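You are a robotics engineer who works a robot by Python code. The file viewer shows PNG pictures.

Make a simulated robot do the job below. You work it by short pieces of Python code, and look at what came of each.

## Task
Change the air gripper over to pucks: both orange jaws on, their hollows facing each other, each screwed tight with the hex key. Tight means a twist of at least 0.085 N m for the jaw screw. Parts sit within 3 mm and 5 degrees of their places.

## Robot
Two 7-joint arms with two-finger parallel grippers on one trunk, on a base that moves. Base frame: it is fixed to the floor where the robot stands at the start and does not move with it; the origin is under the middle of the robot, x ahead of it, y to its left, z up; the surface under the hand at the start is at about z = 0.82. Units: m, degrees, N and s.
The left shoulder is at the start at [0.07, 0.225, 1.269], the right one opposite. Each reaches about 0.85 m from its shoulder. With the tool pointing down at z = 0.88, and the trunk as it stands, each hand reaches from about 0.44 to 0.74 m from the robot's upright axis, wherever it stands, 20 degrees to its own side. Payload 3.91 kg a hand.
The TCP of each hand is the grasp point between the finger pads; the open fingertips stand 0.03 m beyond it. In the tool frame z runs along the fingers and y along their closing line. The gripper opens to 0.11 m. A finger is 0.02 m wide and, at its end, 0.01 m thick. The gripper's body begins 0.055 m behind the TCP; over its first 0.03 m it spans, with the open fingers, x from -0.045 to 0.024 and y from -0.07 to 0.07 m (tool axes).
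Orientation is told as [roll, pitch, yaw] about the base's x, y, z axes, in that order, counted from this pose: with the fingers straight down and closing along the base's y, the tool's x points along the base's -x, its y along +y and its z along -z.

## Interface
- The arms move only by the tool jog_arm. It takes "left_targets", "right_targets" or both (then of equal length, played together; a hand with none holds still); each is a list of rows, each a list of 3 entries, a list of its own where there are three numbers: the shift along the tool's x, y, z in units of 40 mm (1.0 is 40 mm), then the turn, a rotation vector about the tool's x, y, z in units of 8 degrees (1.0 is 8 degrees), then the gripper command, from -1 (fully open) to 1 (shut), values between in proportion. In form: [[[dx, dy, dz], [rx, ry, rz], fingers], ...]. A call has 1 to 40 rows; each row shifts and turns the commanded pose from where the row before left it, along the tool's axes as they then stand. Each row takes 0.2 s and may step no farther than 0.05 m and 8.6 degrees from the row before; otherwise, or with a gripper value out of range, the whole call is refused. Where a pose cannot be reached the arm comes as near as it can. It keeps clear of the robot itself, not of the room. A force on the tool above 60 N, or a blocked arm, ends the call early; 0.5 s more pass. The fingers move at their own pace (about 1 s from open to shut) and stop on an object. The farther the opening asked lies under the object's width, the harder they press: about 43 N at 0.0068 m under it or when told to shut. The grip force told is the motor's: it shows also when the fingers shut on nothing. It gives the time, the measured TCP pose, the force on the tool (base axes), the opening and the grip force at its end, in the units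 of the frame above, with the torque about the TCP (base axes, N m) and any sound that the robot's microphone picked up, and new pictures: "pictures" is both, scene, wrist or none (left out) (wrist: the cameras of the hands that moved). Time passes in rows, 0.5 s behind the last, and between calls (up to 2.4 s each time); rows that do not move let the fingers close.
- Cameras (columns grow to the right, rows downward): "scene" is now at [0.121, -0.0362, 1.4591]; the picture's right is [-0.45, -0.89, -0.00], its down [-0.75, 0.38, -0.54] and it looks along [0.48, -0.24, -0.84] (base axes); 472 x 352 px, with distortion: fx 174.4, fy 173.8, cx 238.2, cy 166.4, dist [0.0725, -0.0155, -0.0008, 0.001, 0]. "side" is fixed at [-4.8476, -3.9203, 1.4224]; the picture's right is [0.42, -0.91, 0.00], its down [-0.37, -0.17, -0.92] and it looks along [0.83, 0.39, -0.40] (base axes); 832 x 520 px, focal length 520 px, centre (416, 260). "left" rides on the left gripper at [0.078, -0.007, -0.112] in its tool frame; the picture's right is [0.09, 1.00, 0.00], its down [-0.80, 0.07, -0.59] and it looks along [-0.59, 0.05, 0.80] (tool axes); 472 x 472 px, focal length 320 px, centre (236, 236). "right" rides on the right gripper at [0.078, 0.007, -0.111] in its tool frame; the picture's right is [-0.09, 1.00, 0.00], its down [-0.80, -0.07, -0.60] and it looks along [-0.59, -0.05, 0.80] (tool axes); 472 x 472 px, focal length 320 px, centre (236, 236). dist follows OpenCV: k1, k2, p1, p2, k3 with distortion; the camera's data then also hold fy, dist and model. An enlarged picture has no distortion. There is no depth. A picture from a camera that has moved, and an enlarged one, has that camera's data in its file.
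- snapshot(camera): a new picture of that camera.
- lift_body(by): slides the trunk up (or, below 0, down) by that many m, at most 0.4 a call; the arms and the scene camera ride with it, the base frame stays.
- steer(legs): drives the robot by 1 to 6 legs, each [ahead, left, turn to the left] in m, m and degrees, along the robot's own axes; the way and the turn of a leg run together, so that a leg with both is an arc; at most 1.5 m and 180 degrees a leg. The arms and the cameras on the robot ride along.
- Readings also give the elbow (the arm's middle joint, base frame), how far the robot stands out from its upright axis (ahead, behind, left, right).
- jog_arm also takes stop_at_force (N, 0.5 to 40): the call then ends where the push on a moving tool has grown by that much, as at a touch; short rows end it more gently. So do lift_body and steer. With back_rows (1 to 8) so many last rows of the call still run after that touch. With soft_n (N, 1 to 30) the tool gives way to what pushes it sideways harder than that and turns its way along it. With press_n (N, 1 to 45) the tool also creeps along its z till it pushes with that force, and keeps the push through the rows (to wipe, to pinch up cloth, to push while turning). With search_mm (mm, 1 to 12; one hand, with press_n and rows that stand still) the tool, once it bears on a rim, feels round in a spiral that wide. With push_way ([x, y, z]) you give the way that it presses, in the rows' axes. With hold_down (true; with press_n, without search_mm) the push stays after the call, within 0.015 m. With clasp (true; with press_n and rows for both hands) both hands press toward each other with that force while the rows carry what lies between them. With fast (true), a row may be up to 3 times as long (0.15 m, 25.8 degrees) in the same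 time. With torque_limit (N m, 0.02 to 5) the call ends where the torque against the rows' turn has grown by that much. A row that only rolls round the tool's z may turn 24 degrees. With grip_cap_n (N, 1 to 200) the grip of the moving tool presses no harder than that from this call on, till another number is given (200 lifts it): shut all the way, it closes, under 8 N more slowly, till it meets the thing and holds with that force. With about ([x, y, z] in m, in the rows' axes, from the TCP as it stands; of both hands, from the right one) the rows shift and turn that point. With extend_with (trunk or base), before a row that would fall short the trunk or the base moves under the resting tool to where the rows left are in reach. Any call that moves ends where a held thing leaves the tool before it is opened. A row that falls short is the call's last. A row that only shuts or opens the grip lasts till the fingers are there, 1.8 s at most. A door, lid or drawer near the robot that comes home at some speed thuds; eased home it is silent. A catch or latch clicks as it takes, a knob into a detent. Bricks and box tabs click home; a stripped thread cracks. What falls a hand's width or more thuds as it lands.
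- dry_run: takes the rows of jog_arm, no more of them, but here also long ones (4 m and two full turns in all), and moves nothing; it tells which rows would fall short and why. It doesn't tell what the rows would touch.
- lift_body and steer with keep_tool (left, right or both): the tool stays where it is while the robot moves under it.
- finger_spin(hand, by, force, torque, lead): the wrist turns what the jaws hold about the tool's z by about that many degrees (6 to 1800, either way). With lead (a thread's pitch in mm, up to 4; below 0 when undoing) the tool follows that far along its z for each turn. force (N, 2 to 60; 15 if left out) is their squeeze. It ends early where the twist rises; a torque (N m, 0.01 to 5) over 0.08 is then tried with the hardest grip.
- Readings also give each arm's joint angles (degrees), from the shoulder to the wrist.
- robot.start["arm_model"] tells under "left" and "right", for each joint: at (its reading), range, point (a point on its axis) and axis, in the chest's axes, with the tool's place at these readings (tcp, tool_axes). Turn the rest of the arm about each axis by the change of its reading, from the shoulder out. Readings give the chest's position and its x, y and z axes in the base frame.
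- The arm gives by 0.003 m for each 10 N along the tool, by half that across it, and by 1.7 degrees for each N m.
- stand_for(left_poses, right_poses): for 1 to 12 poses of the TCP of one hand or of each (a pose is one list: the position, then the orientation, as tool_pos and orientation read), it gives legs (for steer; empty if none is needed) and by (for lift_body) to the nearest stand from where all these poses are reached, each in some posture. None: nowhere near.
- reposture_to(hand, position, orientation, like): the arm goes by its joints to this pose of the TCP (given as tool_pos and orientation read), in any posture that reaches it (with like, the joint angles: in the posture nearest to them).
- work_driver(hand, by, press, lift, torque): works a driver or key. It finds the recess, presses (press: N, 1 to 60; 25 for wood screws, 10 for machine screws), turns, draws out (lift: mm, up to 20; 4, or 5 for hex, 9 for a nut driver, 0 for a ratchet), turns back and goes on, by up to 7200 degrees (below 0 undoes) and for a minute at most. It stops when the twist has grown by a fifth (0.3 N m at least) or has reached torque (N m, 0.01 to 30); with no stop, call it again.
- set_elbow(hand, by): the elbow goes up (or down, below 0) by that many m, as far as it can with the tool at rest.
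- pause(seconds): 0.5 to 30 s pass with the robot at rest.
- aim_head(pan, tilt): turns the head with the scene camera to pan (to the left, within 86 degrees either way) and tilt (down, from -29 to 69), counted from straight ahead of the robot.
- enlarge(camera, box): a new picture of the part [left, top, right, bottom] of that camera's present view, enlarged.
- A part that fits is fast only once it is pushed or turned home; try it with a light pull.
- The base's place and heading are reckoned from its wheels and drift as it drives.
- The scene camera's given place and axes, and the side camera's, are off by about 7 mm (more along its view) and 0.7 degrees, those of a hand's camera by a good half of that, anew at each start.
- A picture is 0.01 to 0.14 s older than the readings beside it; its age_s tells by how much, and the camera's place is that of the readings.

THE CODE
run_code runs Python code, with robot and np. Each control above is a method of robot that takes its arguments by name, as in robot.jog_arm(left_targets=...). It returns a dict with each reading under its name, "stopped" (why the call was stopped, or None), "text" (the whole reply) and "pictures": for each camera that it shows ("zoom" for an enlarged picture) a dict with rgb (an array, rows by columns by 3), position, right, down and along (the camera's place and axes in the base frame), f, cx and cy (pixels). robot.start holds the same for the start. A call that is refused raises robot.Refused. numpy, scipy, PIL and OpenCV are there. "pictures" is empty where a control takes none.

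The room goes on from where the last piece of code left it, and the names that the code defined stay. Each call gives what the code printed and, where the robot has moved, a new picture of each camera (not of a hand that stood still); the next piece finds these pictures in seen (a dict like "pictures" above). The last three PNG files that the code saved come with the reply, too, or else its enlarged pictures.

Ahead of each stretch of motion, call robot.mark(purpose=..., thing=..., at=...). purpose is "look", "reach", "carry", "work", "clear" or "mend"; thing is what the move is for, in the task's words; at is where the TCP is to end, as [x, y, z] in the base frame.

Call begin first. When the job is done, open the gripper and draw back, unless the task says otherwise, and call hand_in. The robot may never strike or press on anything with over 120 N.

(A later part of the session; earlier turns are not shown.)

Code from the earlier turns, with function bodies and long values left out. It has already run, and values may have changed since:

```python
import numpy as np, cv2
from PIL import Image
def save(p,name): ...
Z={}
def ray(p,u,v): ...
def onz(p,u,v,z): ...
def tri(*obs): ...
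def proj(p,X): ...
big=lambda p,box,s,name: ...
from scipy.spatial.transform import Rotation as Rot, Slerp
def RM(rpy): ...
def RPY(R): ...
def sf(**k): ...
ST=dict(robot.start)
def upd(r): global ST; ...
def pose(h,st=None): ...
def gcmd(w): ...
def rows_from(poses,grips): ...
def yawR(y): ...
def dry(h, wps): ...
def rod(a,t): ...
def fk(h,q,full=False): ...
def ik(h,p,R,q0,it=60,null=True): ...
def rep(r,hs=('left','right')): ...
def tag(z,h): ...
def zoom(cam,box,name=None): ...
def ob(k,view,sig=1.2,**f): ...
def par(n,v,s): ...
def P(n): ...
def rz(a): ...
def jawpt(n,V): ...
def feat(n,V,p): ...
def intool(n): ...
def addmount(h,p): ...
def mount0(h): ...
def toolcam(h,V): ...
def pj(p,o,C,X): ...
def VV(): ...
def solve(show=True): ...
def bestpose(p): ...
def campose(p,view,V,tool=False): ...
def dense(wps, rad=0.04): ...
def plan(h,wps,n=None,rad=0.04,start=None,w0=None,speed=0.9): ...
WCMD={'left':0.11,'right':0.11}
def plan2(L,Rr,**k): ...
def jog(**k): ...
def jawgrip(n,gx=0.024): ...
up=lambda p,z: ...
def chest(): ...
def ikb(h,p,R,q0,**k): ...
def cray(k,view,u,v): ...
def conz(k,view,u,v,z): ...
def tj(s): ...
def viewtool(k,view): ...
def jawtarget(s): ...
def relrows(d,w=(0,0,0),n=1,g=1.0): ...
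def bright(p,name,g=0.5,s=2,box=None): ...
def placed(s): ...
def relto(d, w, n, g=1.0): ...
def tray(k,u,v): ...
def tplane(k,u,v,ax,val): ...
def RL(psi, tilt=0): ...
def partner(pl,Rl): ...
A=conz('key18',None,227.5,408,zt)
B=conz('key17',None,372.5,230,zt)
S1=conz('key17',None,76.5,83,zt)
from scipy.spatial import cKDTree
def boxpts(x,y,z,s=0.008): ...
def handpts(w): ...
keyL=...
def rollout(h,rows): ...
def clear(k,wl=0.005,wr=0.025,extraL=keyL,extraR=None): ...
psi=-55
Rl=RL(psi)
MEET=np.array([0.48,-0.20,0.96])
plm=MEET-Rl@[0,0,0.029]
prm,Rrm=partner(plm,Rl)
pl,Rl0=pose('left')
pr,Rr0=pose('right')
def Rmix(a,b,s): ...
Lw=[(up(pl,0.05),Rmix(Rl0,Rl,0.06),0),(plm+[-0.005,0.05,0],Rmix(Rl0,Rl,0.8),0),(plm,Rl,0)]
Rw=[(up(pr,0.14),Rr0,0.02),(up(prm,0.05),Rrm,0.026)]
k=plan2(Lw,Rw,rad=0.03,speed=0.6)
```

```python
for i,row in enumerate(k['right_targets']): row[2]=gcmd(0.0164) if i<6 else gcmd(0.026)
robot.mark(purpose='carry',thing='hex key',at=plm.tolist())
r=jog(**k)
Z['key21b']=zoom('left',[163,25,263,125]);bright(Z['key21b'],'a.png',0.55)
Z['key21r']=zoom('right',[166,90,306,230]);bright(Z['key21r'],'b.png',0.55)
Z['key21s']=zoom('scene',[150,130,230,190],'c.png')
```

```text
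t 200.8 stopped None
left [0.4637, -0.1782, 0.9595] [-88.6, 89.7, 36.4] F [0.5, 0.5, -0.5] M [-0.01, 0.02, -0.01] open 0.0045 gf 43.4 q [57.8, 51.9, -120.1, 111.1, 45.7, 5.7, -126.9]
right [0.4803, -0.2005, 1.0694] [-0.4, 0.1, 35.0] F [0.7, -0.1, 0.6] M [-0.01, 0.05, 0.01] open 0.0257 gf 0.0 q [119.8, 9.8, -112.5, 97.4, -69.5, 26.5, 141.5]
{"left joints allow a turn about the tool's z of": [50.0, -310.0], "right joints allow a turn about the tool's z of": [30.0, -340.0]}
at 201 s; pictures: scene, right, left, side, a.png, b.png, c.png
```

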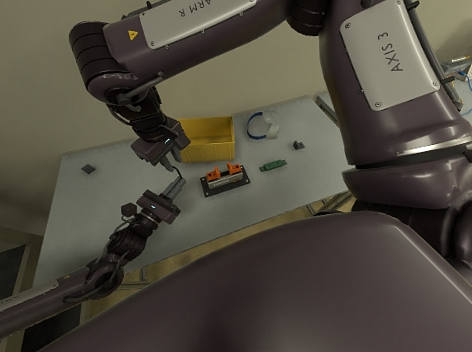

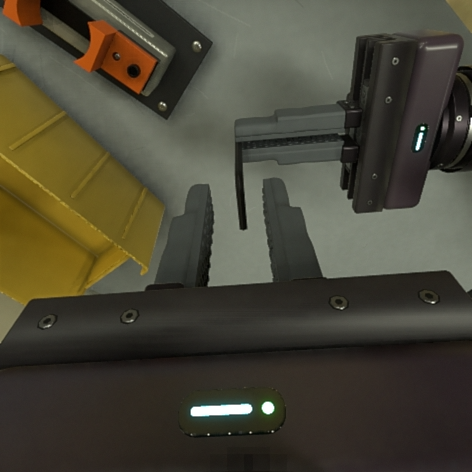

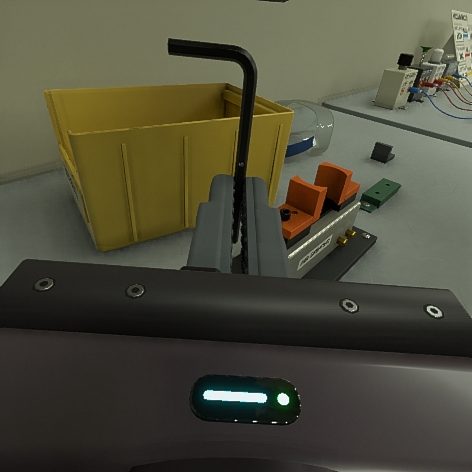

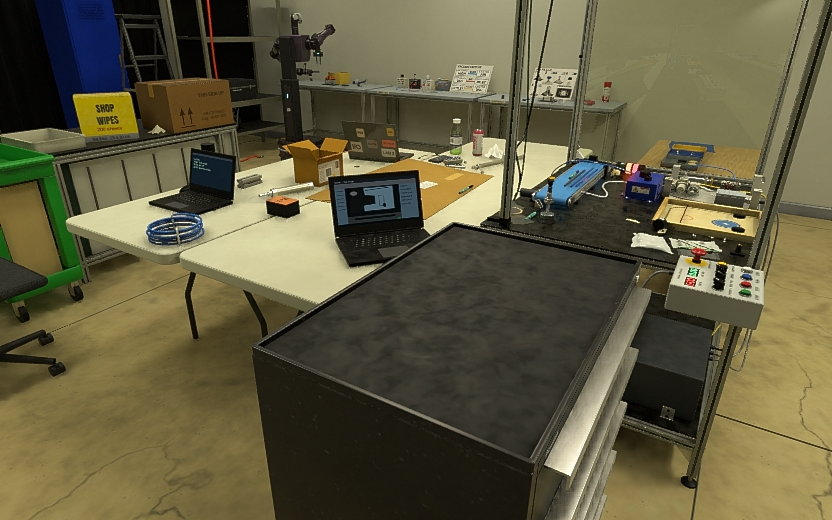

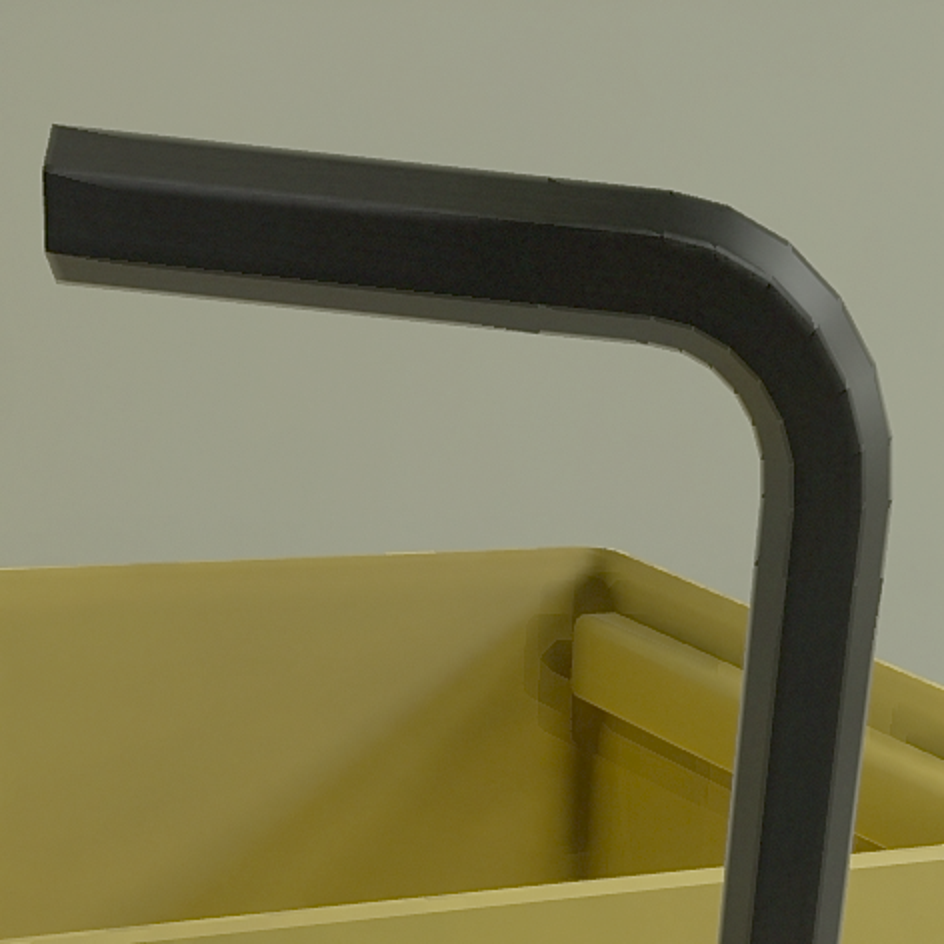

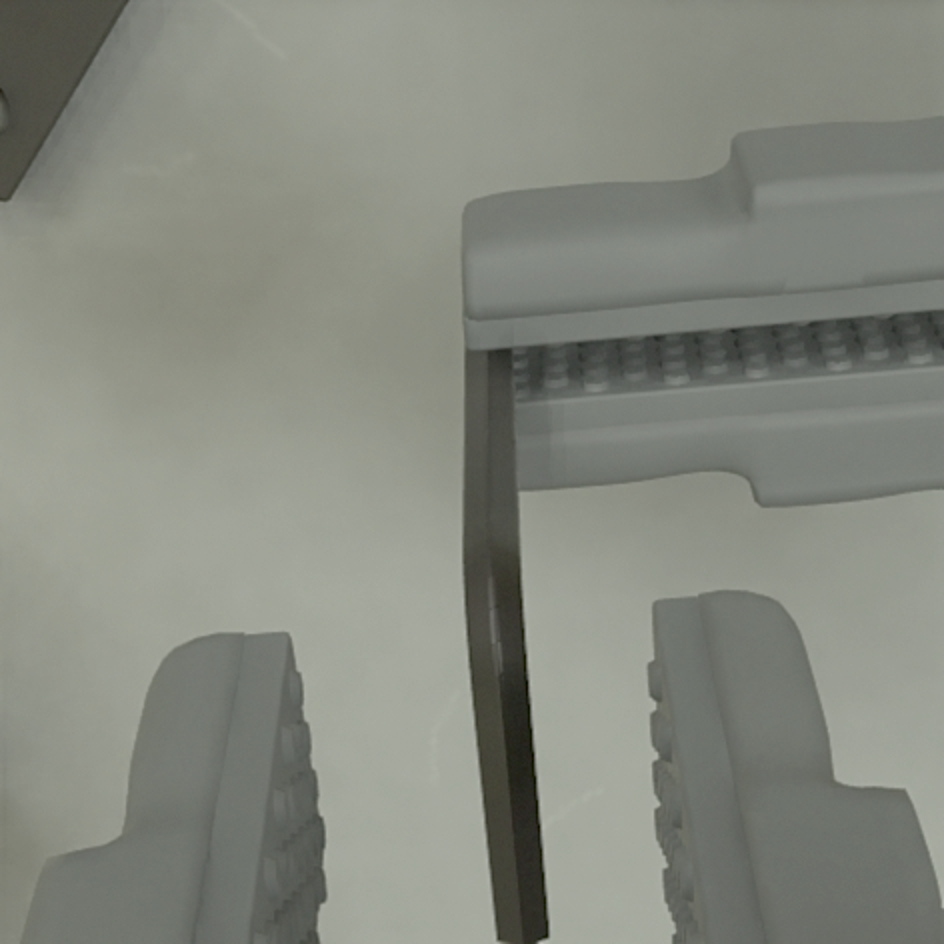

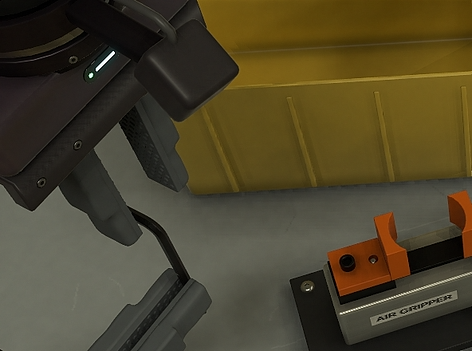

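```python
for z in (0.026,0.027,0.028):
    a=tplane('key20c',217,395,2,z);s=tplane('key21b',22,104.5,2,z);b=tplane('key21b',412,292,2,z);s2=tplane('key21b',273,134,2,z)
    print(z,a,b,s,s2,np.linalg.norm(a-s))
z=0.0275;a=tplane('key20c',217,395,2,z);s=tplane('key21b',22,104.5,2,z);b=tplane('key21b',412,292,2,z);s2=tplane('key21b',273,134,2,z)
u=(a-b)/np.linalg.norm(a-b);c0=b+u*((s2-b)@u);KL=np.array([a,c0,s])+[0,0,0.0025]
tl,Rl_=viewtool('key21b',None);tr,Rr_=viewtool('key21r',None)
KW=KL@Rl_.T+tl;KR=(KW-tr)@Rr_;print(KL,KW,KR,sep='\n')
def overlay(k,ptsT,name,g=0.55,tool=True):
    p=Z[k];o,C=toolcam(p['hand'],VV()) if tool else campose(p,None,VV())
    im=cv2.resize(((np.asarray(p['rgb'])/255.)**g*255).astype('uint8'),None,fx=2,fy=2,interpolation=cv2.INTER_CUBIC)
    uv=pj(p,o,C,ptsT)*2
    cv2.polylines(im,[np.round(uv).astype('int32')],False,(255,0,0),1)
    for q in uv: cv2.circle(im,(int(q[0]),int(q[1])),4,(255,0,0),1)
    Image.fromarray(im).save(name)
overlay('key21r',KR,'a.png')
```

```text
0.026 [-0.0282 -0.0001  0.026 ] [0.052  0.0004 0.026 ] [ 0.063  -0.0323  0.026 ] [ 0.0627 -0.0121  0.026 ] 0.0967588497526833
0.027 [-0.029  -0.0001  0.027 ] [0.0518 0.0005 0.027 ] [ 0.0629 -0.0325  0.027 ] [ 0.0626 -0.0121  0.027 ] 0.09744989168438817
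0.028 [-0.0297 -0.      0.028 ] [0.0516 0.0005 0.028 ] [ 0.0628 -0.0327  0.028 ] [ 0.0625 -0.0122  0.028 ] 0.09814093361609304
[[-0.0293 -0.      0.03  ]
 [ 0.0625  0.0006  0.03  ]
 [ 0.0629 -0.0326  0.03  ]]
[[ 0.4809 -0.202   0.9298]
 [ 0.48   -0.2026  1.0216]
 [ 0.5072 -0.1836  1.0222]]
[[-0.0003 -0.0006  0.1396]
 [ 0.0011 -0.0011  0.0478]
 [-0.0321 -0.0012  0.0471]]
at 201 s; pictures: a.png
```

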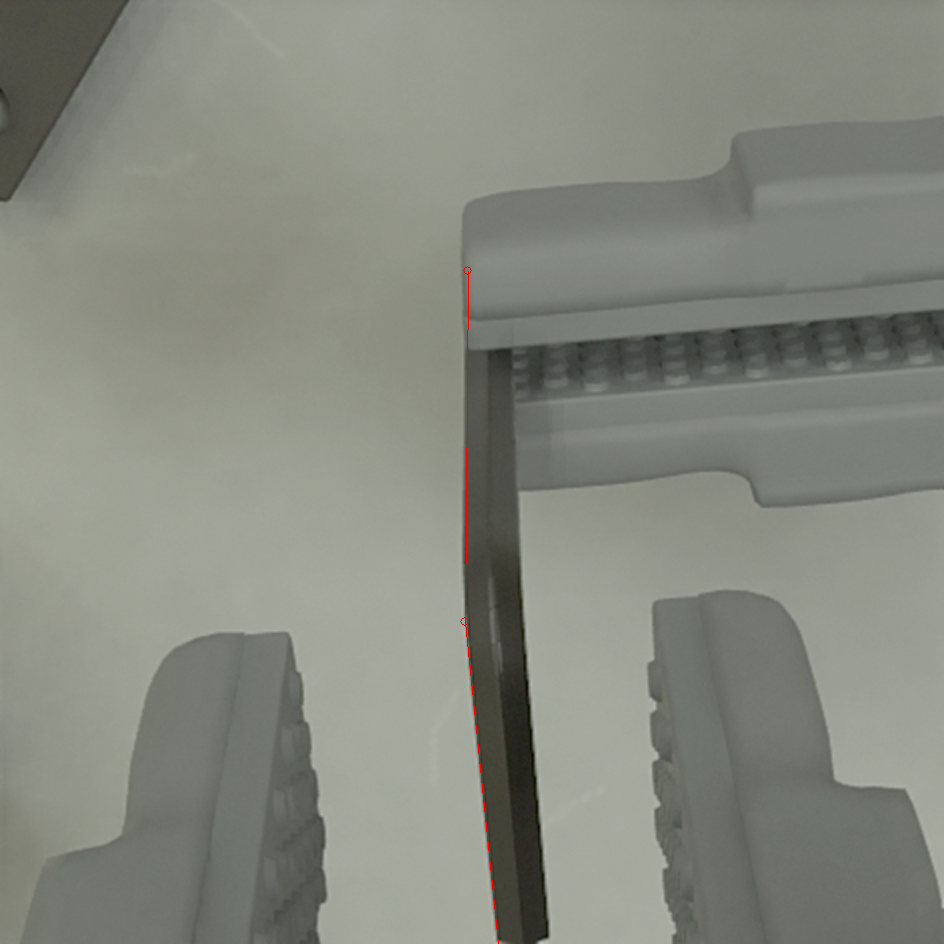

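```python
d=np.array([0.0010,0.0013,0.0478+0.005]);w=[0,-0.6,0]
rows=relto(d*0.8,w,4,g=gcmd(0.026))+relrows(d*0.2,n=2,g=gcmd(0.018))
print(robot.dry_run(right_targets=rows)['text'],clear(dict(right_targets=rows),extraL=None)[-1])
robot.mark(purpose='reach',thing='hex key',at=(tr+Rr_@d).tolist())
r=jog(right_targets=rows)
Z['key22l']=zoom('left',[150,10,350,210]);bright(Z['key22l'],'a.png',0.55)
Z['key22r']=zoom('right',[166,130,326,290]);bright(Z['key22r'],'b.png',0.55)
```

```text
every row is in reach (np.float64(0.015), np.float64(0.909))
t 202.4 stopped None
right [0.4775, -0.1986, 1.0159] [0.2, -0.6, 35.1] F [-0.8, 0.1, -0.2] M [0.01, 0.01, 0.02] open 0.0186 gf 0.2 q [113.4, 9.4, -114.8, 97.9, -65.7, 19.5, 142.7]
{"right joints allow a turn about the tool's z of": [30.0, -330.0]}
at 202 s; pictures: scene, right, side, a.png, b.png
```

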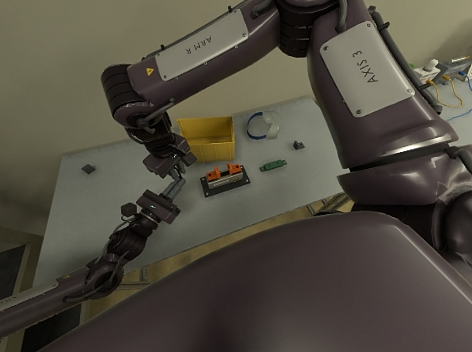

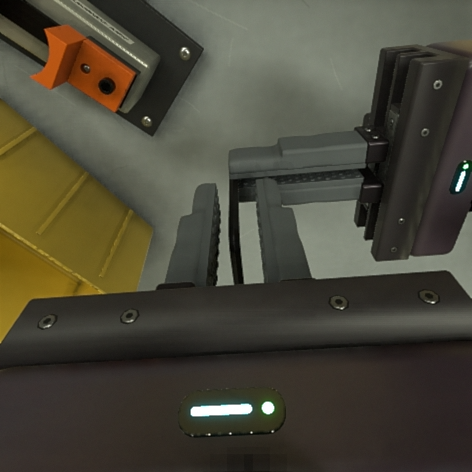

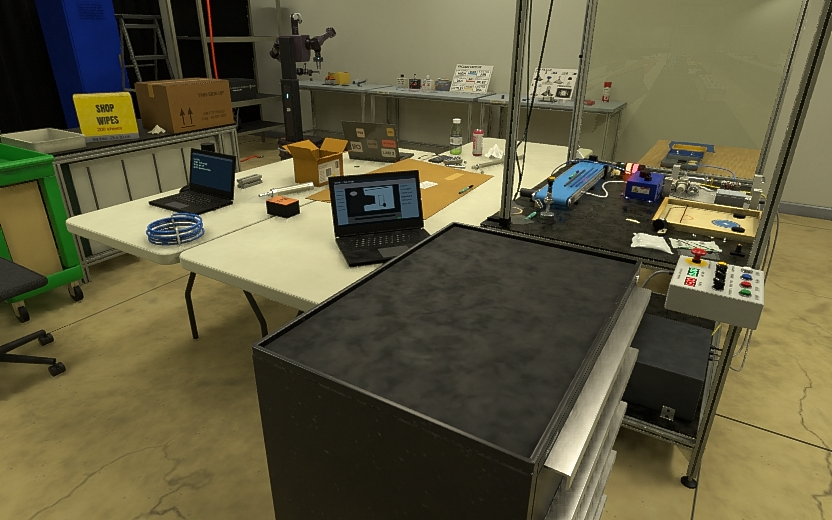

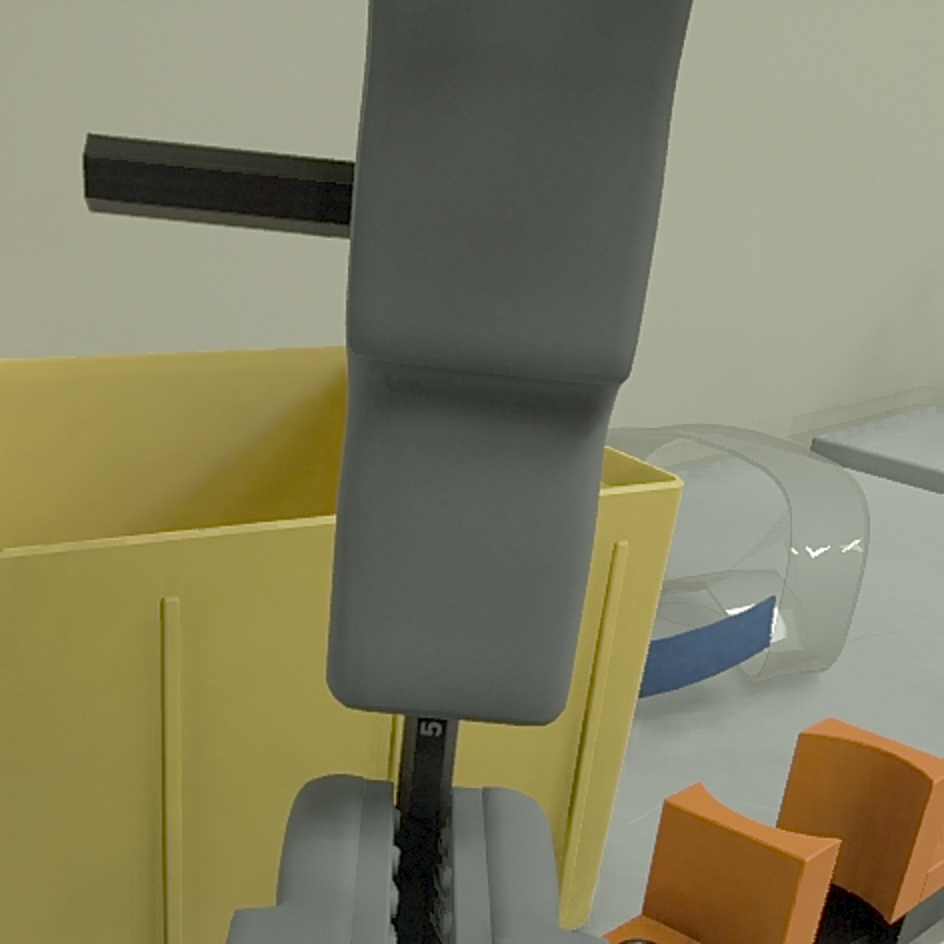

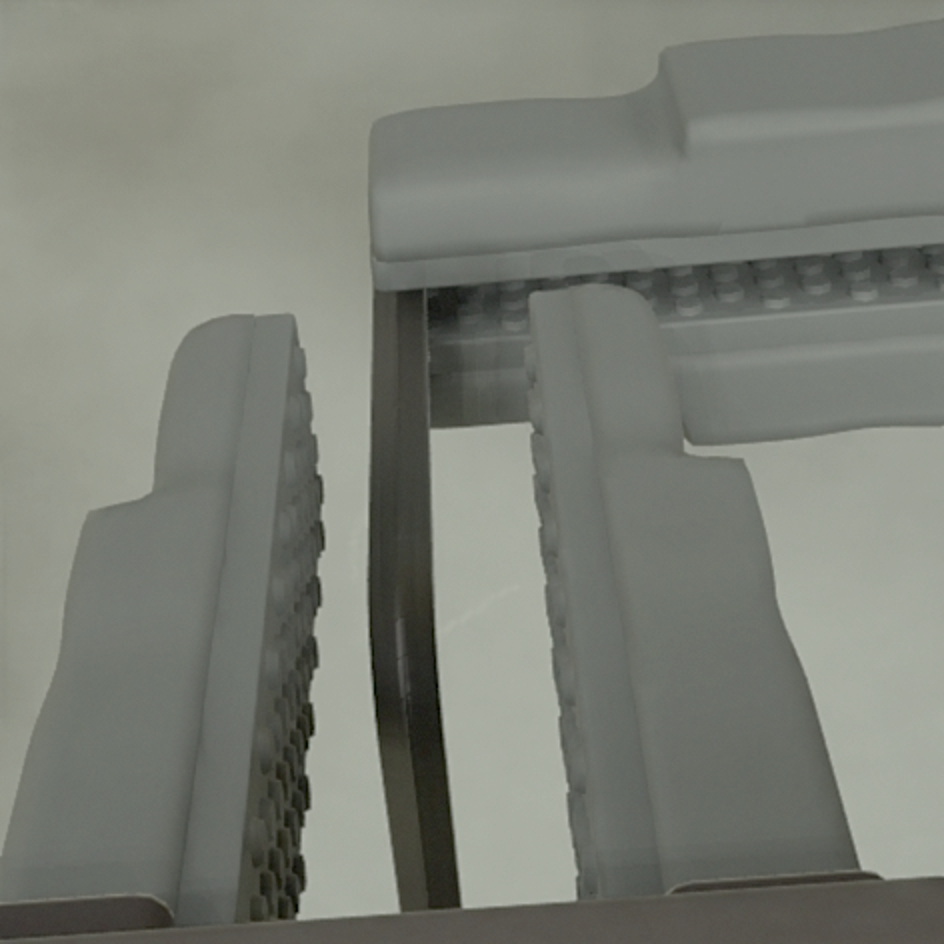

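```python
for (ua,va),(ub,vb),z in [((329,660),(572,675),0.011),((344,430),(605,445),0.011),((349,300),(638,325),0.007),((368,20),(688,30),0.007)]:
    A_=tplane('key22l',ua/2,va/2,2,z);B_=tplane('key22l',ub/2,vb/2,2,z);print((A_+B_)/2,np.linalg.norm(A_-B_))
print('key',tplane('key22l',429/2,760/2,2,0.028),KL[1])
for u,v in [(400,320),(401,450),(402,570)]: print(tplane('key22r',u/2,v/2,0,-0.001))
print(tplane('key22r',429/2,900/2,2,-0.006))
tl,Rl_=viewtool('key22l',None);tr,Rr_=viewtool('key22r',None);print(((KL-[0,0,0.002])@Rl_.T+tl-tr)@Rr_)
```

```text
[0.0307 0.0006 0.011 ] 0.020900050418931764
[0.0495 0.0005 0.011 ] 0.020529704758261647
[0.0591 0.0007 0.007 ] 0.021085862217068804
[0.0764 0.0009 0.007 ] 0.021099600993893023
key [0.0142 0.0003 0.028 ] [0.0625 0.0006 0.03  ]
[-0.001  -0.0019  0.0493]
[-0.001  -0.0018  0.0254]
[-0.001  -0.0017  0.0075]
[-0.0235 -0.0017 -0.006 ]
[[ 0.0008 -0.0025  0.0858]
 [ 0.001  -0.0021 -0.006 ]
 [-0.0322 -0.0021 -0.0063]]
at 202 s; pictures: none, as the robot has not moved
```

```python
r=jog(right_targets=relrows([0,-0.0017,0],n=1,g=gcmd(0.012))+relrows([0,0,0],n=1,g=gcmd(0.012))+relrows([0,0,0],g=1))
print(r['left_ft_force'],r['left_moment'],r['left_opening'])
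Z['key23l']=zoom('left',[150,10,350,210]);bright(Z['key23l'],'a.png',0.55)
```

```text
t 203.8 stopped None
right [0.4786, -0.2004, 1.0163] [-0.3, -0.6, 35.0] F [0.3, -0.3, -0.3] M [0.02, -0.01, -0.01] open 0.0044 gf 43.4 q [114.5, 8.9, -116.0, 98.1, -64.7, 20.0, 143.2]
{'left_mean force': [0.0, -0.02, -0.31], 'right_mean force': [-0.1, -0.19, 0.01], "right joints allow a turn about the tool's z of": [30.0, -330.0]}
[0.0, -0.3, -0.8] [-0.01, -0.03, 0.03] 0.0045
at 204 s; pictures: scene, right, left, side, a.png
```

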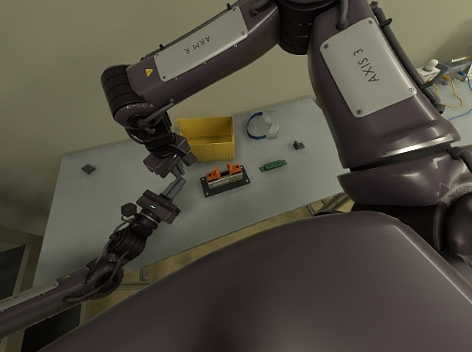

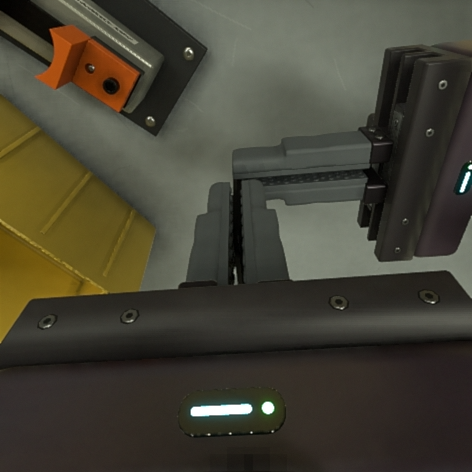

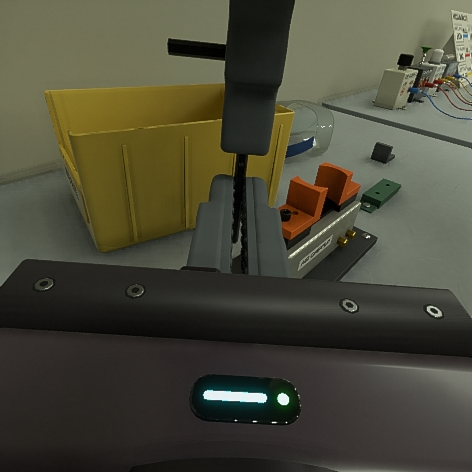

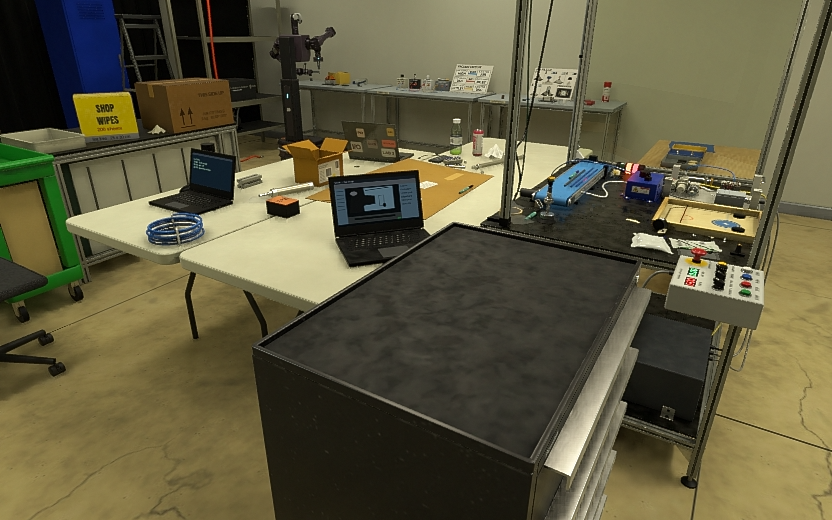

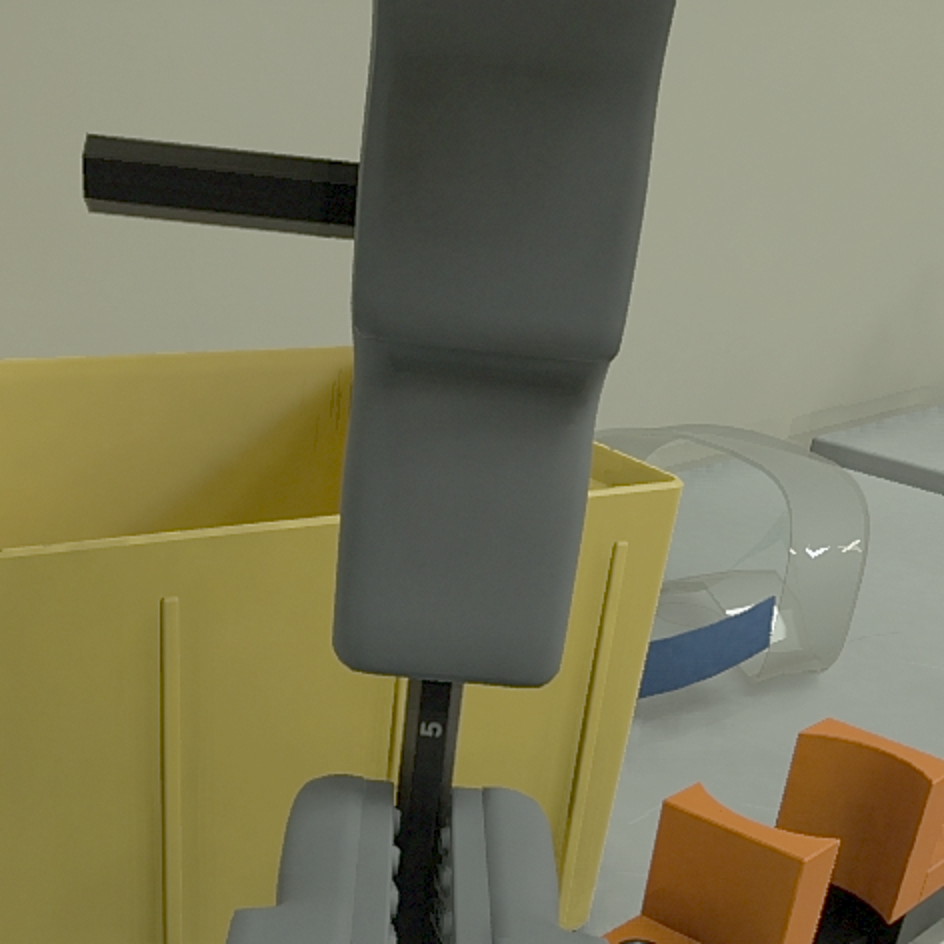

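```python
HAND=(pose('left'),pose('right'))
robot.mark(purpose='clear',thing='hex key',at=ST['left_tool_pos'])
r=jog(left_targets=relrows([0,0,0],g=gcmd(0.10)))
Z['key24l']=zoom('left',[150,60,350,260]);bright(Z['key24l'],'a.png',0.55)
V=VV();hLs=feat('ag_hL',V,None)+[0,0,0.015];pr,Rr=pose('right');WCMD['right']=0
Rw=[(pr+[0.012,-0.03,0.004],50,0),(up(hLs,0.086+0.02),135,0),(up(hLs,0.086+0.008),150,0)]
rows=plan('right',Rw,rad=0.02,speed=0.8)
print(len(rows),robot.dry_run(right_targets=rows)['text'],[float(c[0]) for c in clear(dict(right_targets=rows),wl=0.1,wr=0.005,extraL=None,extraR=np.outer(np.linspace(0,0.086,20),[0,0,1]))],hLs)
```

```text
t 205.2 stopped None
left [0.4627, -0.1772, 0.9595] [-175.5, 89.8, -50.5] F [-0.4, 0.2, -0.3] M [0.0, -0.01, -0.02] open 0.1002 gf 0.0 q [58.8, 51.4, -121.6, 111.0, 46.7, 5.5, -126.3]
{'left_mean force': [-0.16, -0.01, 0.12], 'right_mean force': [0.01, -0.04, 0.17], "left joints allow a turn about the tool's z of": [50.0, -310.0]}
19 every row is in reach [0.02, 0.025, 0.033, 0.039, 0.04, 0.04, 0.042, 0.043, 0.043, 0.043, 0.045, 0.048, 0.052, 0.057, 0.062, 0.067, 0.068, 0.066, 0.065, 0.065] [ 0.4891 -0.2904  0.9007]
at 205 s; pictures: scene, left, side, a.png
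```

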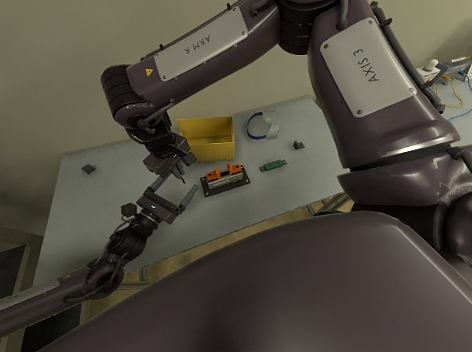

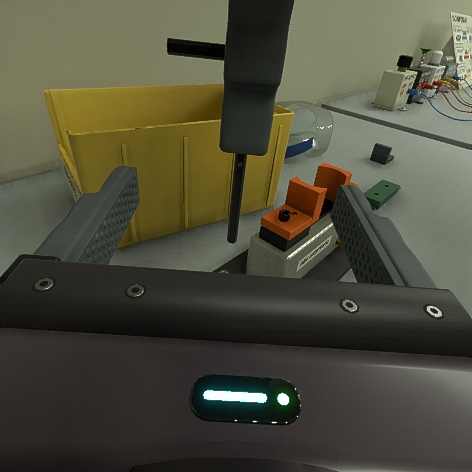

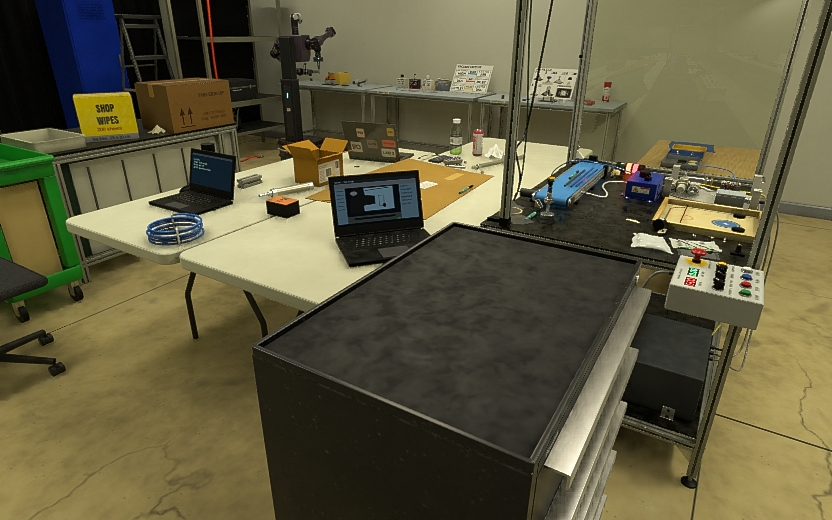

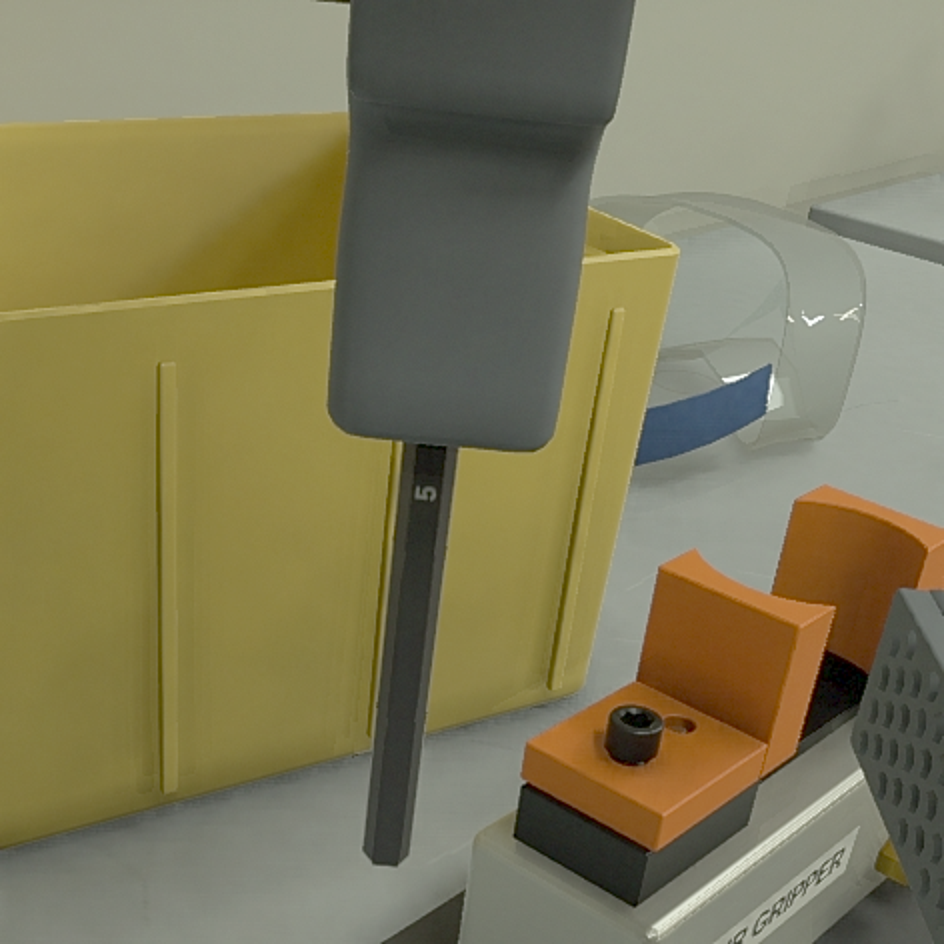

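```python
Z['scL24']=zoom('left',[250,175,330,255]);bright(Z['scL24'],'a.png',0.55)
robot.mark(purpose='carry',thing='hex key',at=up(hLs,0.094).tolist())
r=jog(right_targets=rows)
Z['k25l']=zoom('left',[250,175,330,255]);bright(Z['k25l'],'b.png',0.55)
Z['k25r']=zoom('right',[198,105,278,185]);bright(Z['k25r'],'c.png',0.5)
```

```text
t 209.6 stopped None
right [0.4895, -0.2918, 0.9946] [0.1, -0.2, 149.8] F [-0.6, 0.7, -0.6] M [0.03, -0.01, -0.02] open 0.0044 gf 42.6 q [118.6, 19.9, -127.3, 104.7, -57.7, 19.4, 21.5]
{"right joints allow a turn about the tool's z of": [160.0, -200.0]}
at 210 s; pictures: scene, right, left, side, a.png, b.png, c.png
```

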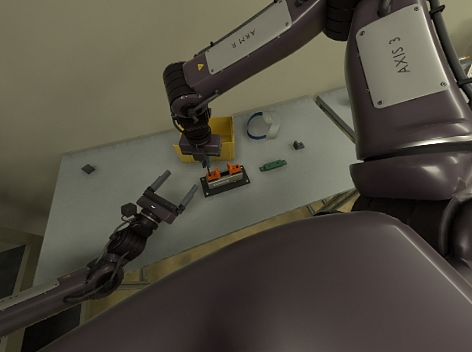

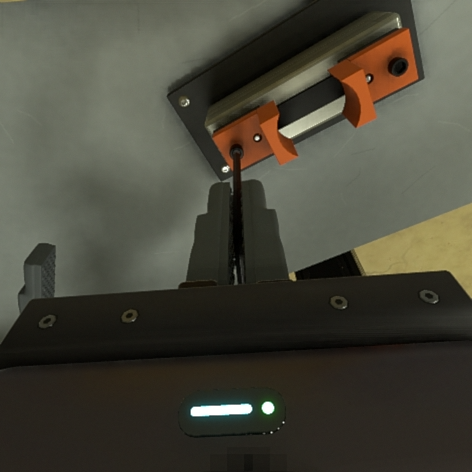

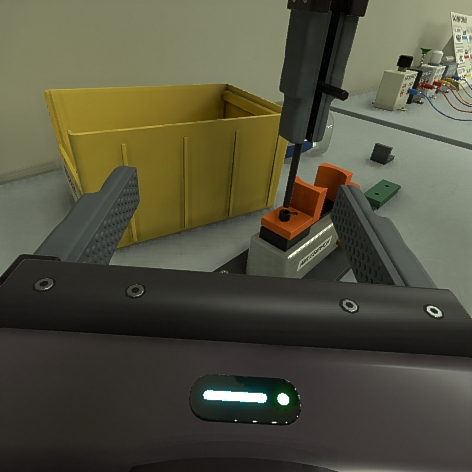

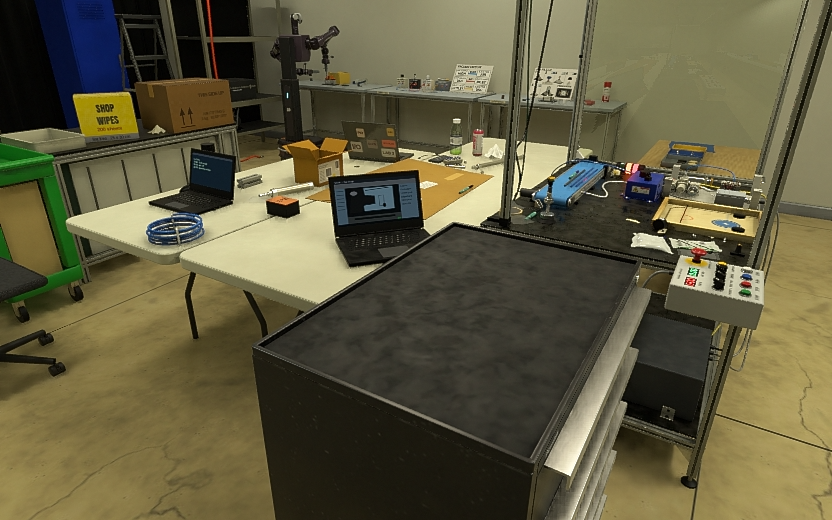

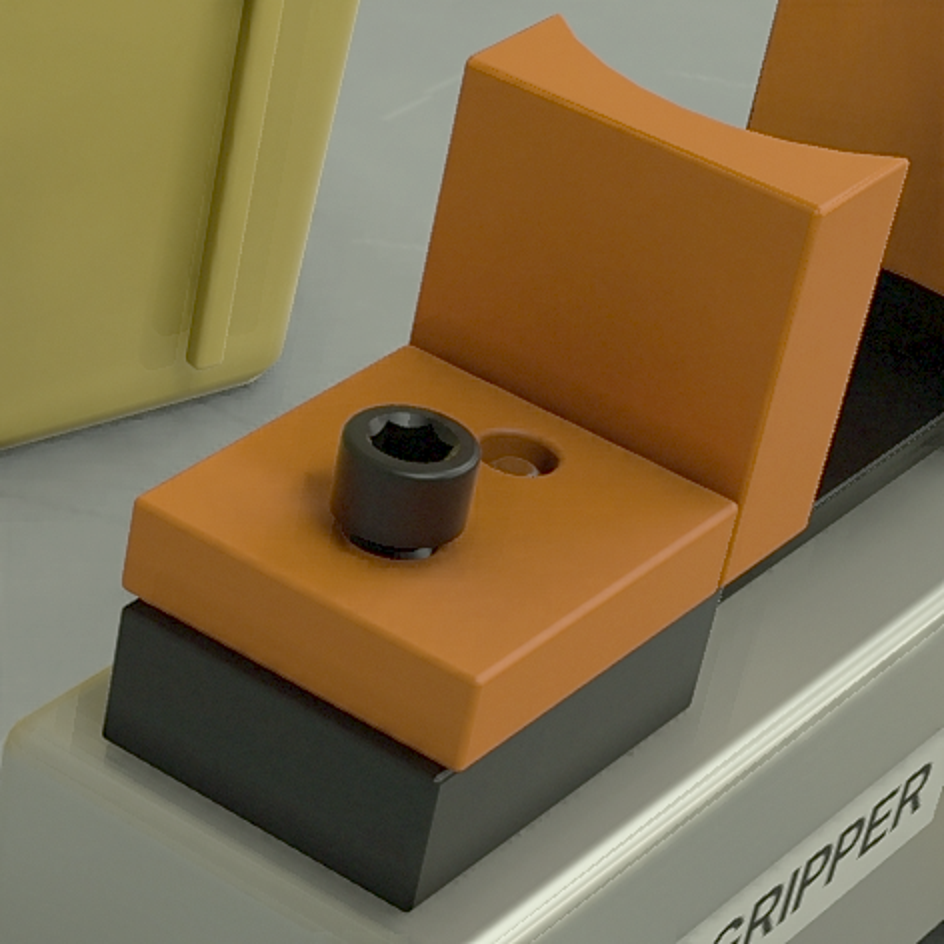

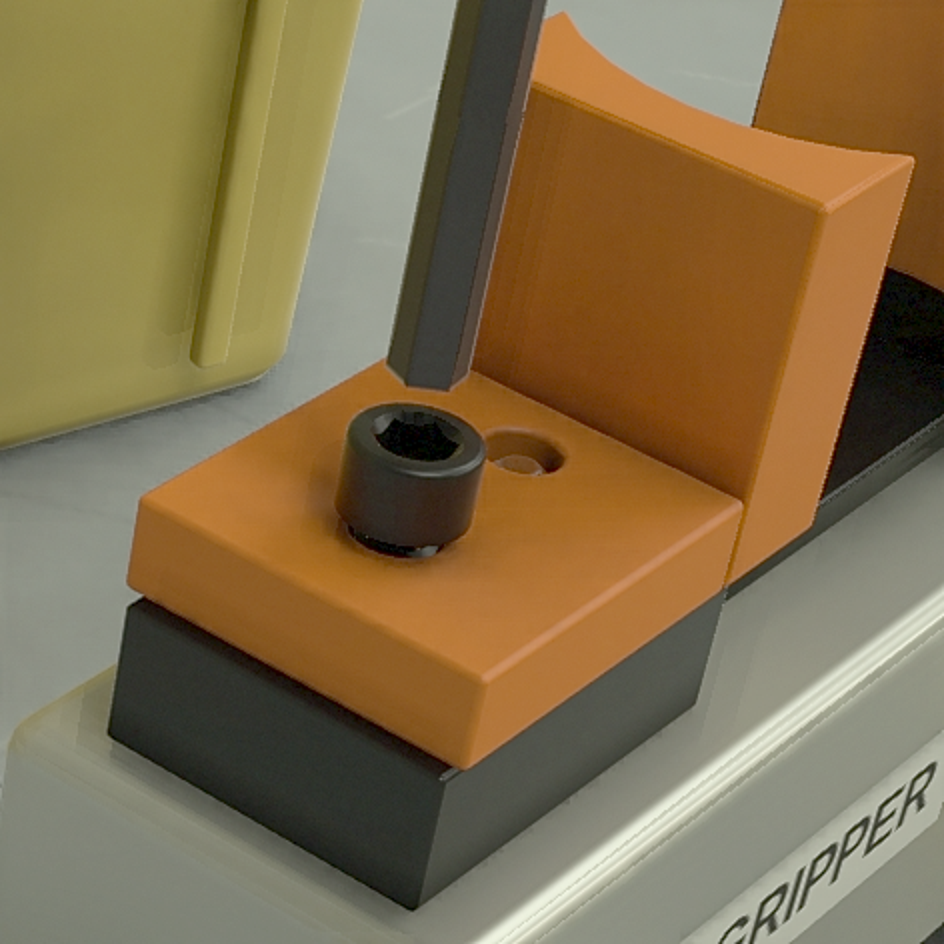

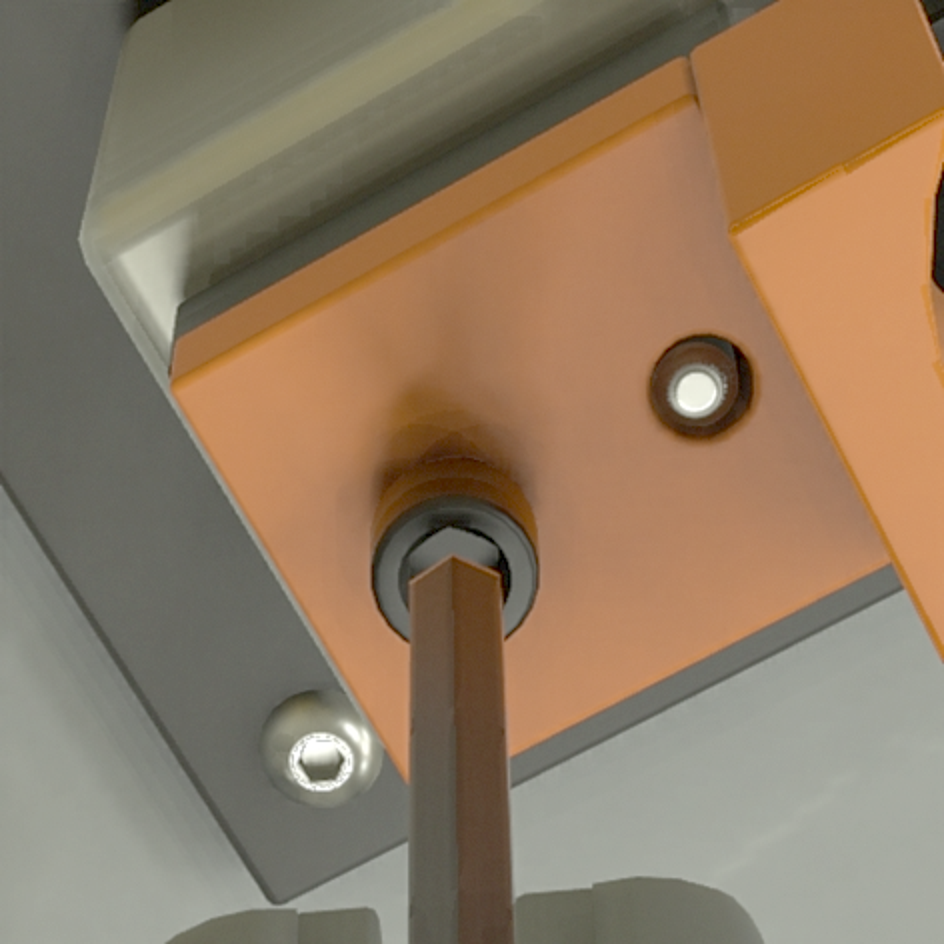

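```python
robot.mark(purpose='work',thing='left jaw screw, with the hex key',at=up(hLs,0.082).tolist())
r=robot.work_driver(hand='right',by=1800,press=10,lift=5,torque=0.15);rep(r,['right']);print(r['text'][-400:])
Z['k26l']=zoom('left',[250,175,330,255]);bright(Z['k26l'],'b.png',0.55)
Z['k26r']=zoom('right',[198,105,278,185]);bright(Z['k26r'],'c.png',0.5)
```

```text
t 271.0 stopped None
right [0.4897, -0.293, 0.9933] [0.1, 0.2, 25.1] F [0.5, 1.2, -0.4] M [0.02, -0.01, -0.01] open 0.0044 gf 42.8 q [94.7, 28.4, -96.6, 100.2, -84.9, 3.3, 136.4]
{'turned': 371.0}
ht_joint angles: [94.7, 28.4, -96.6, 100.2, -84.9, 3.3, 136.4]
right_elbow: [0.3692, -0.556, 1.2842]
trunk travel left (down, up): [-0.759, 0.181]
robot x, y, heading: [0.0282, -0.2016, -0.3]
stands out: [0.508, 0.265, 0.529, 0.415]
chest position: [0.0344, -0.2024, 1.264]
chest axes: [[1.0, -0.0028, -0.004], [0.0028, 1.0, -0.0005], [0.004, 0.0005, 1.0]]
head pan, tilt: [-26.6, 57.2]
turned: 371.0
at 271 s; pictures: scene, right, left, side, b.png, c.png
```

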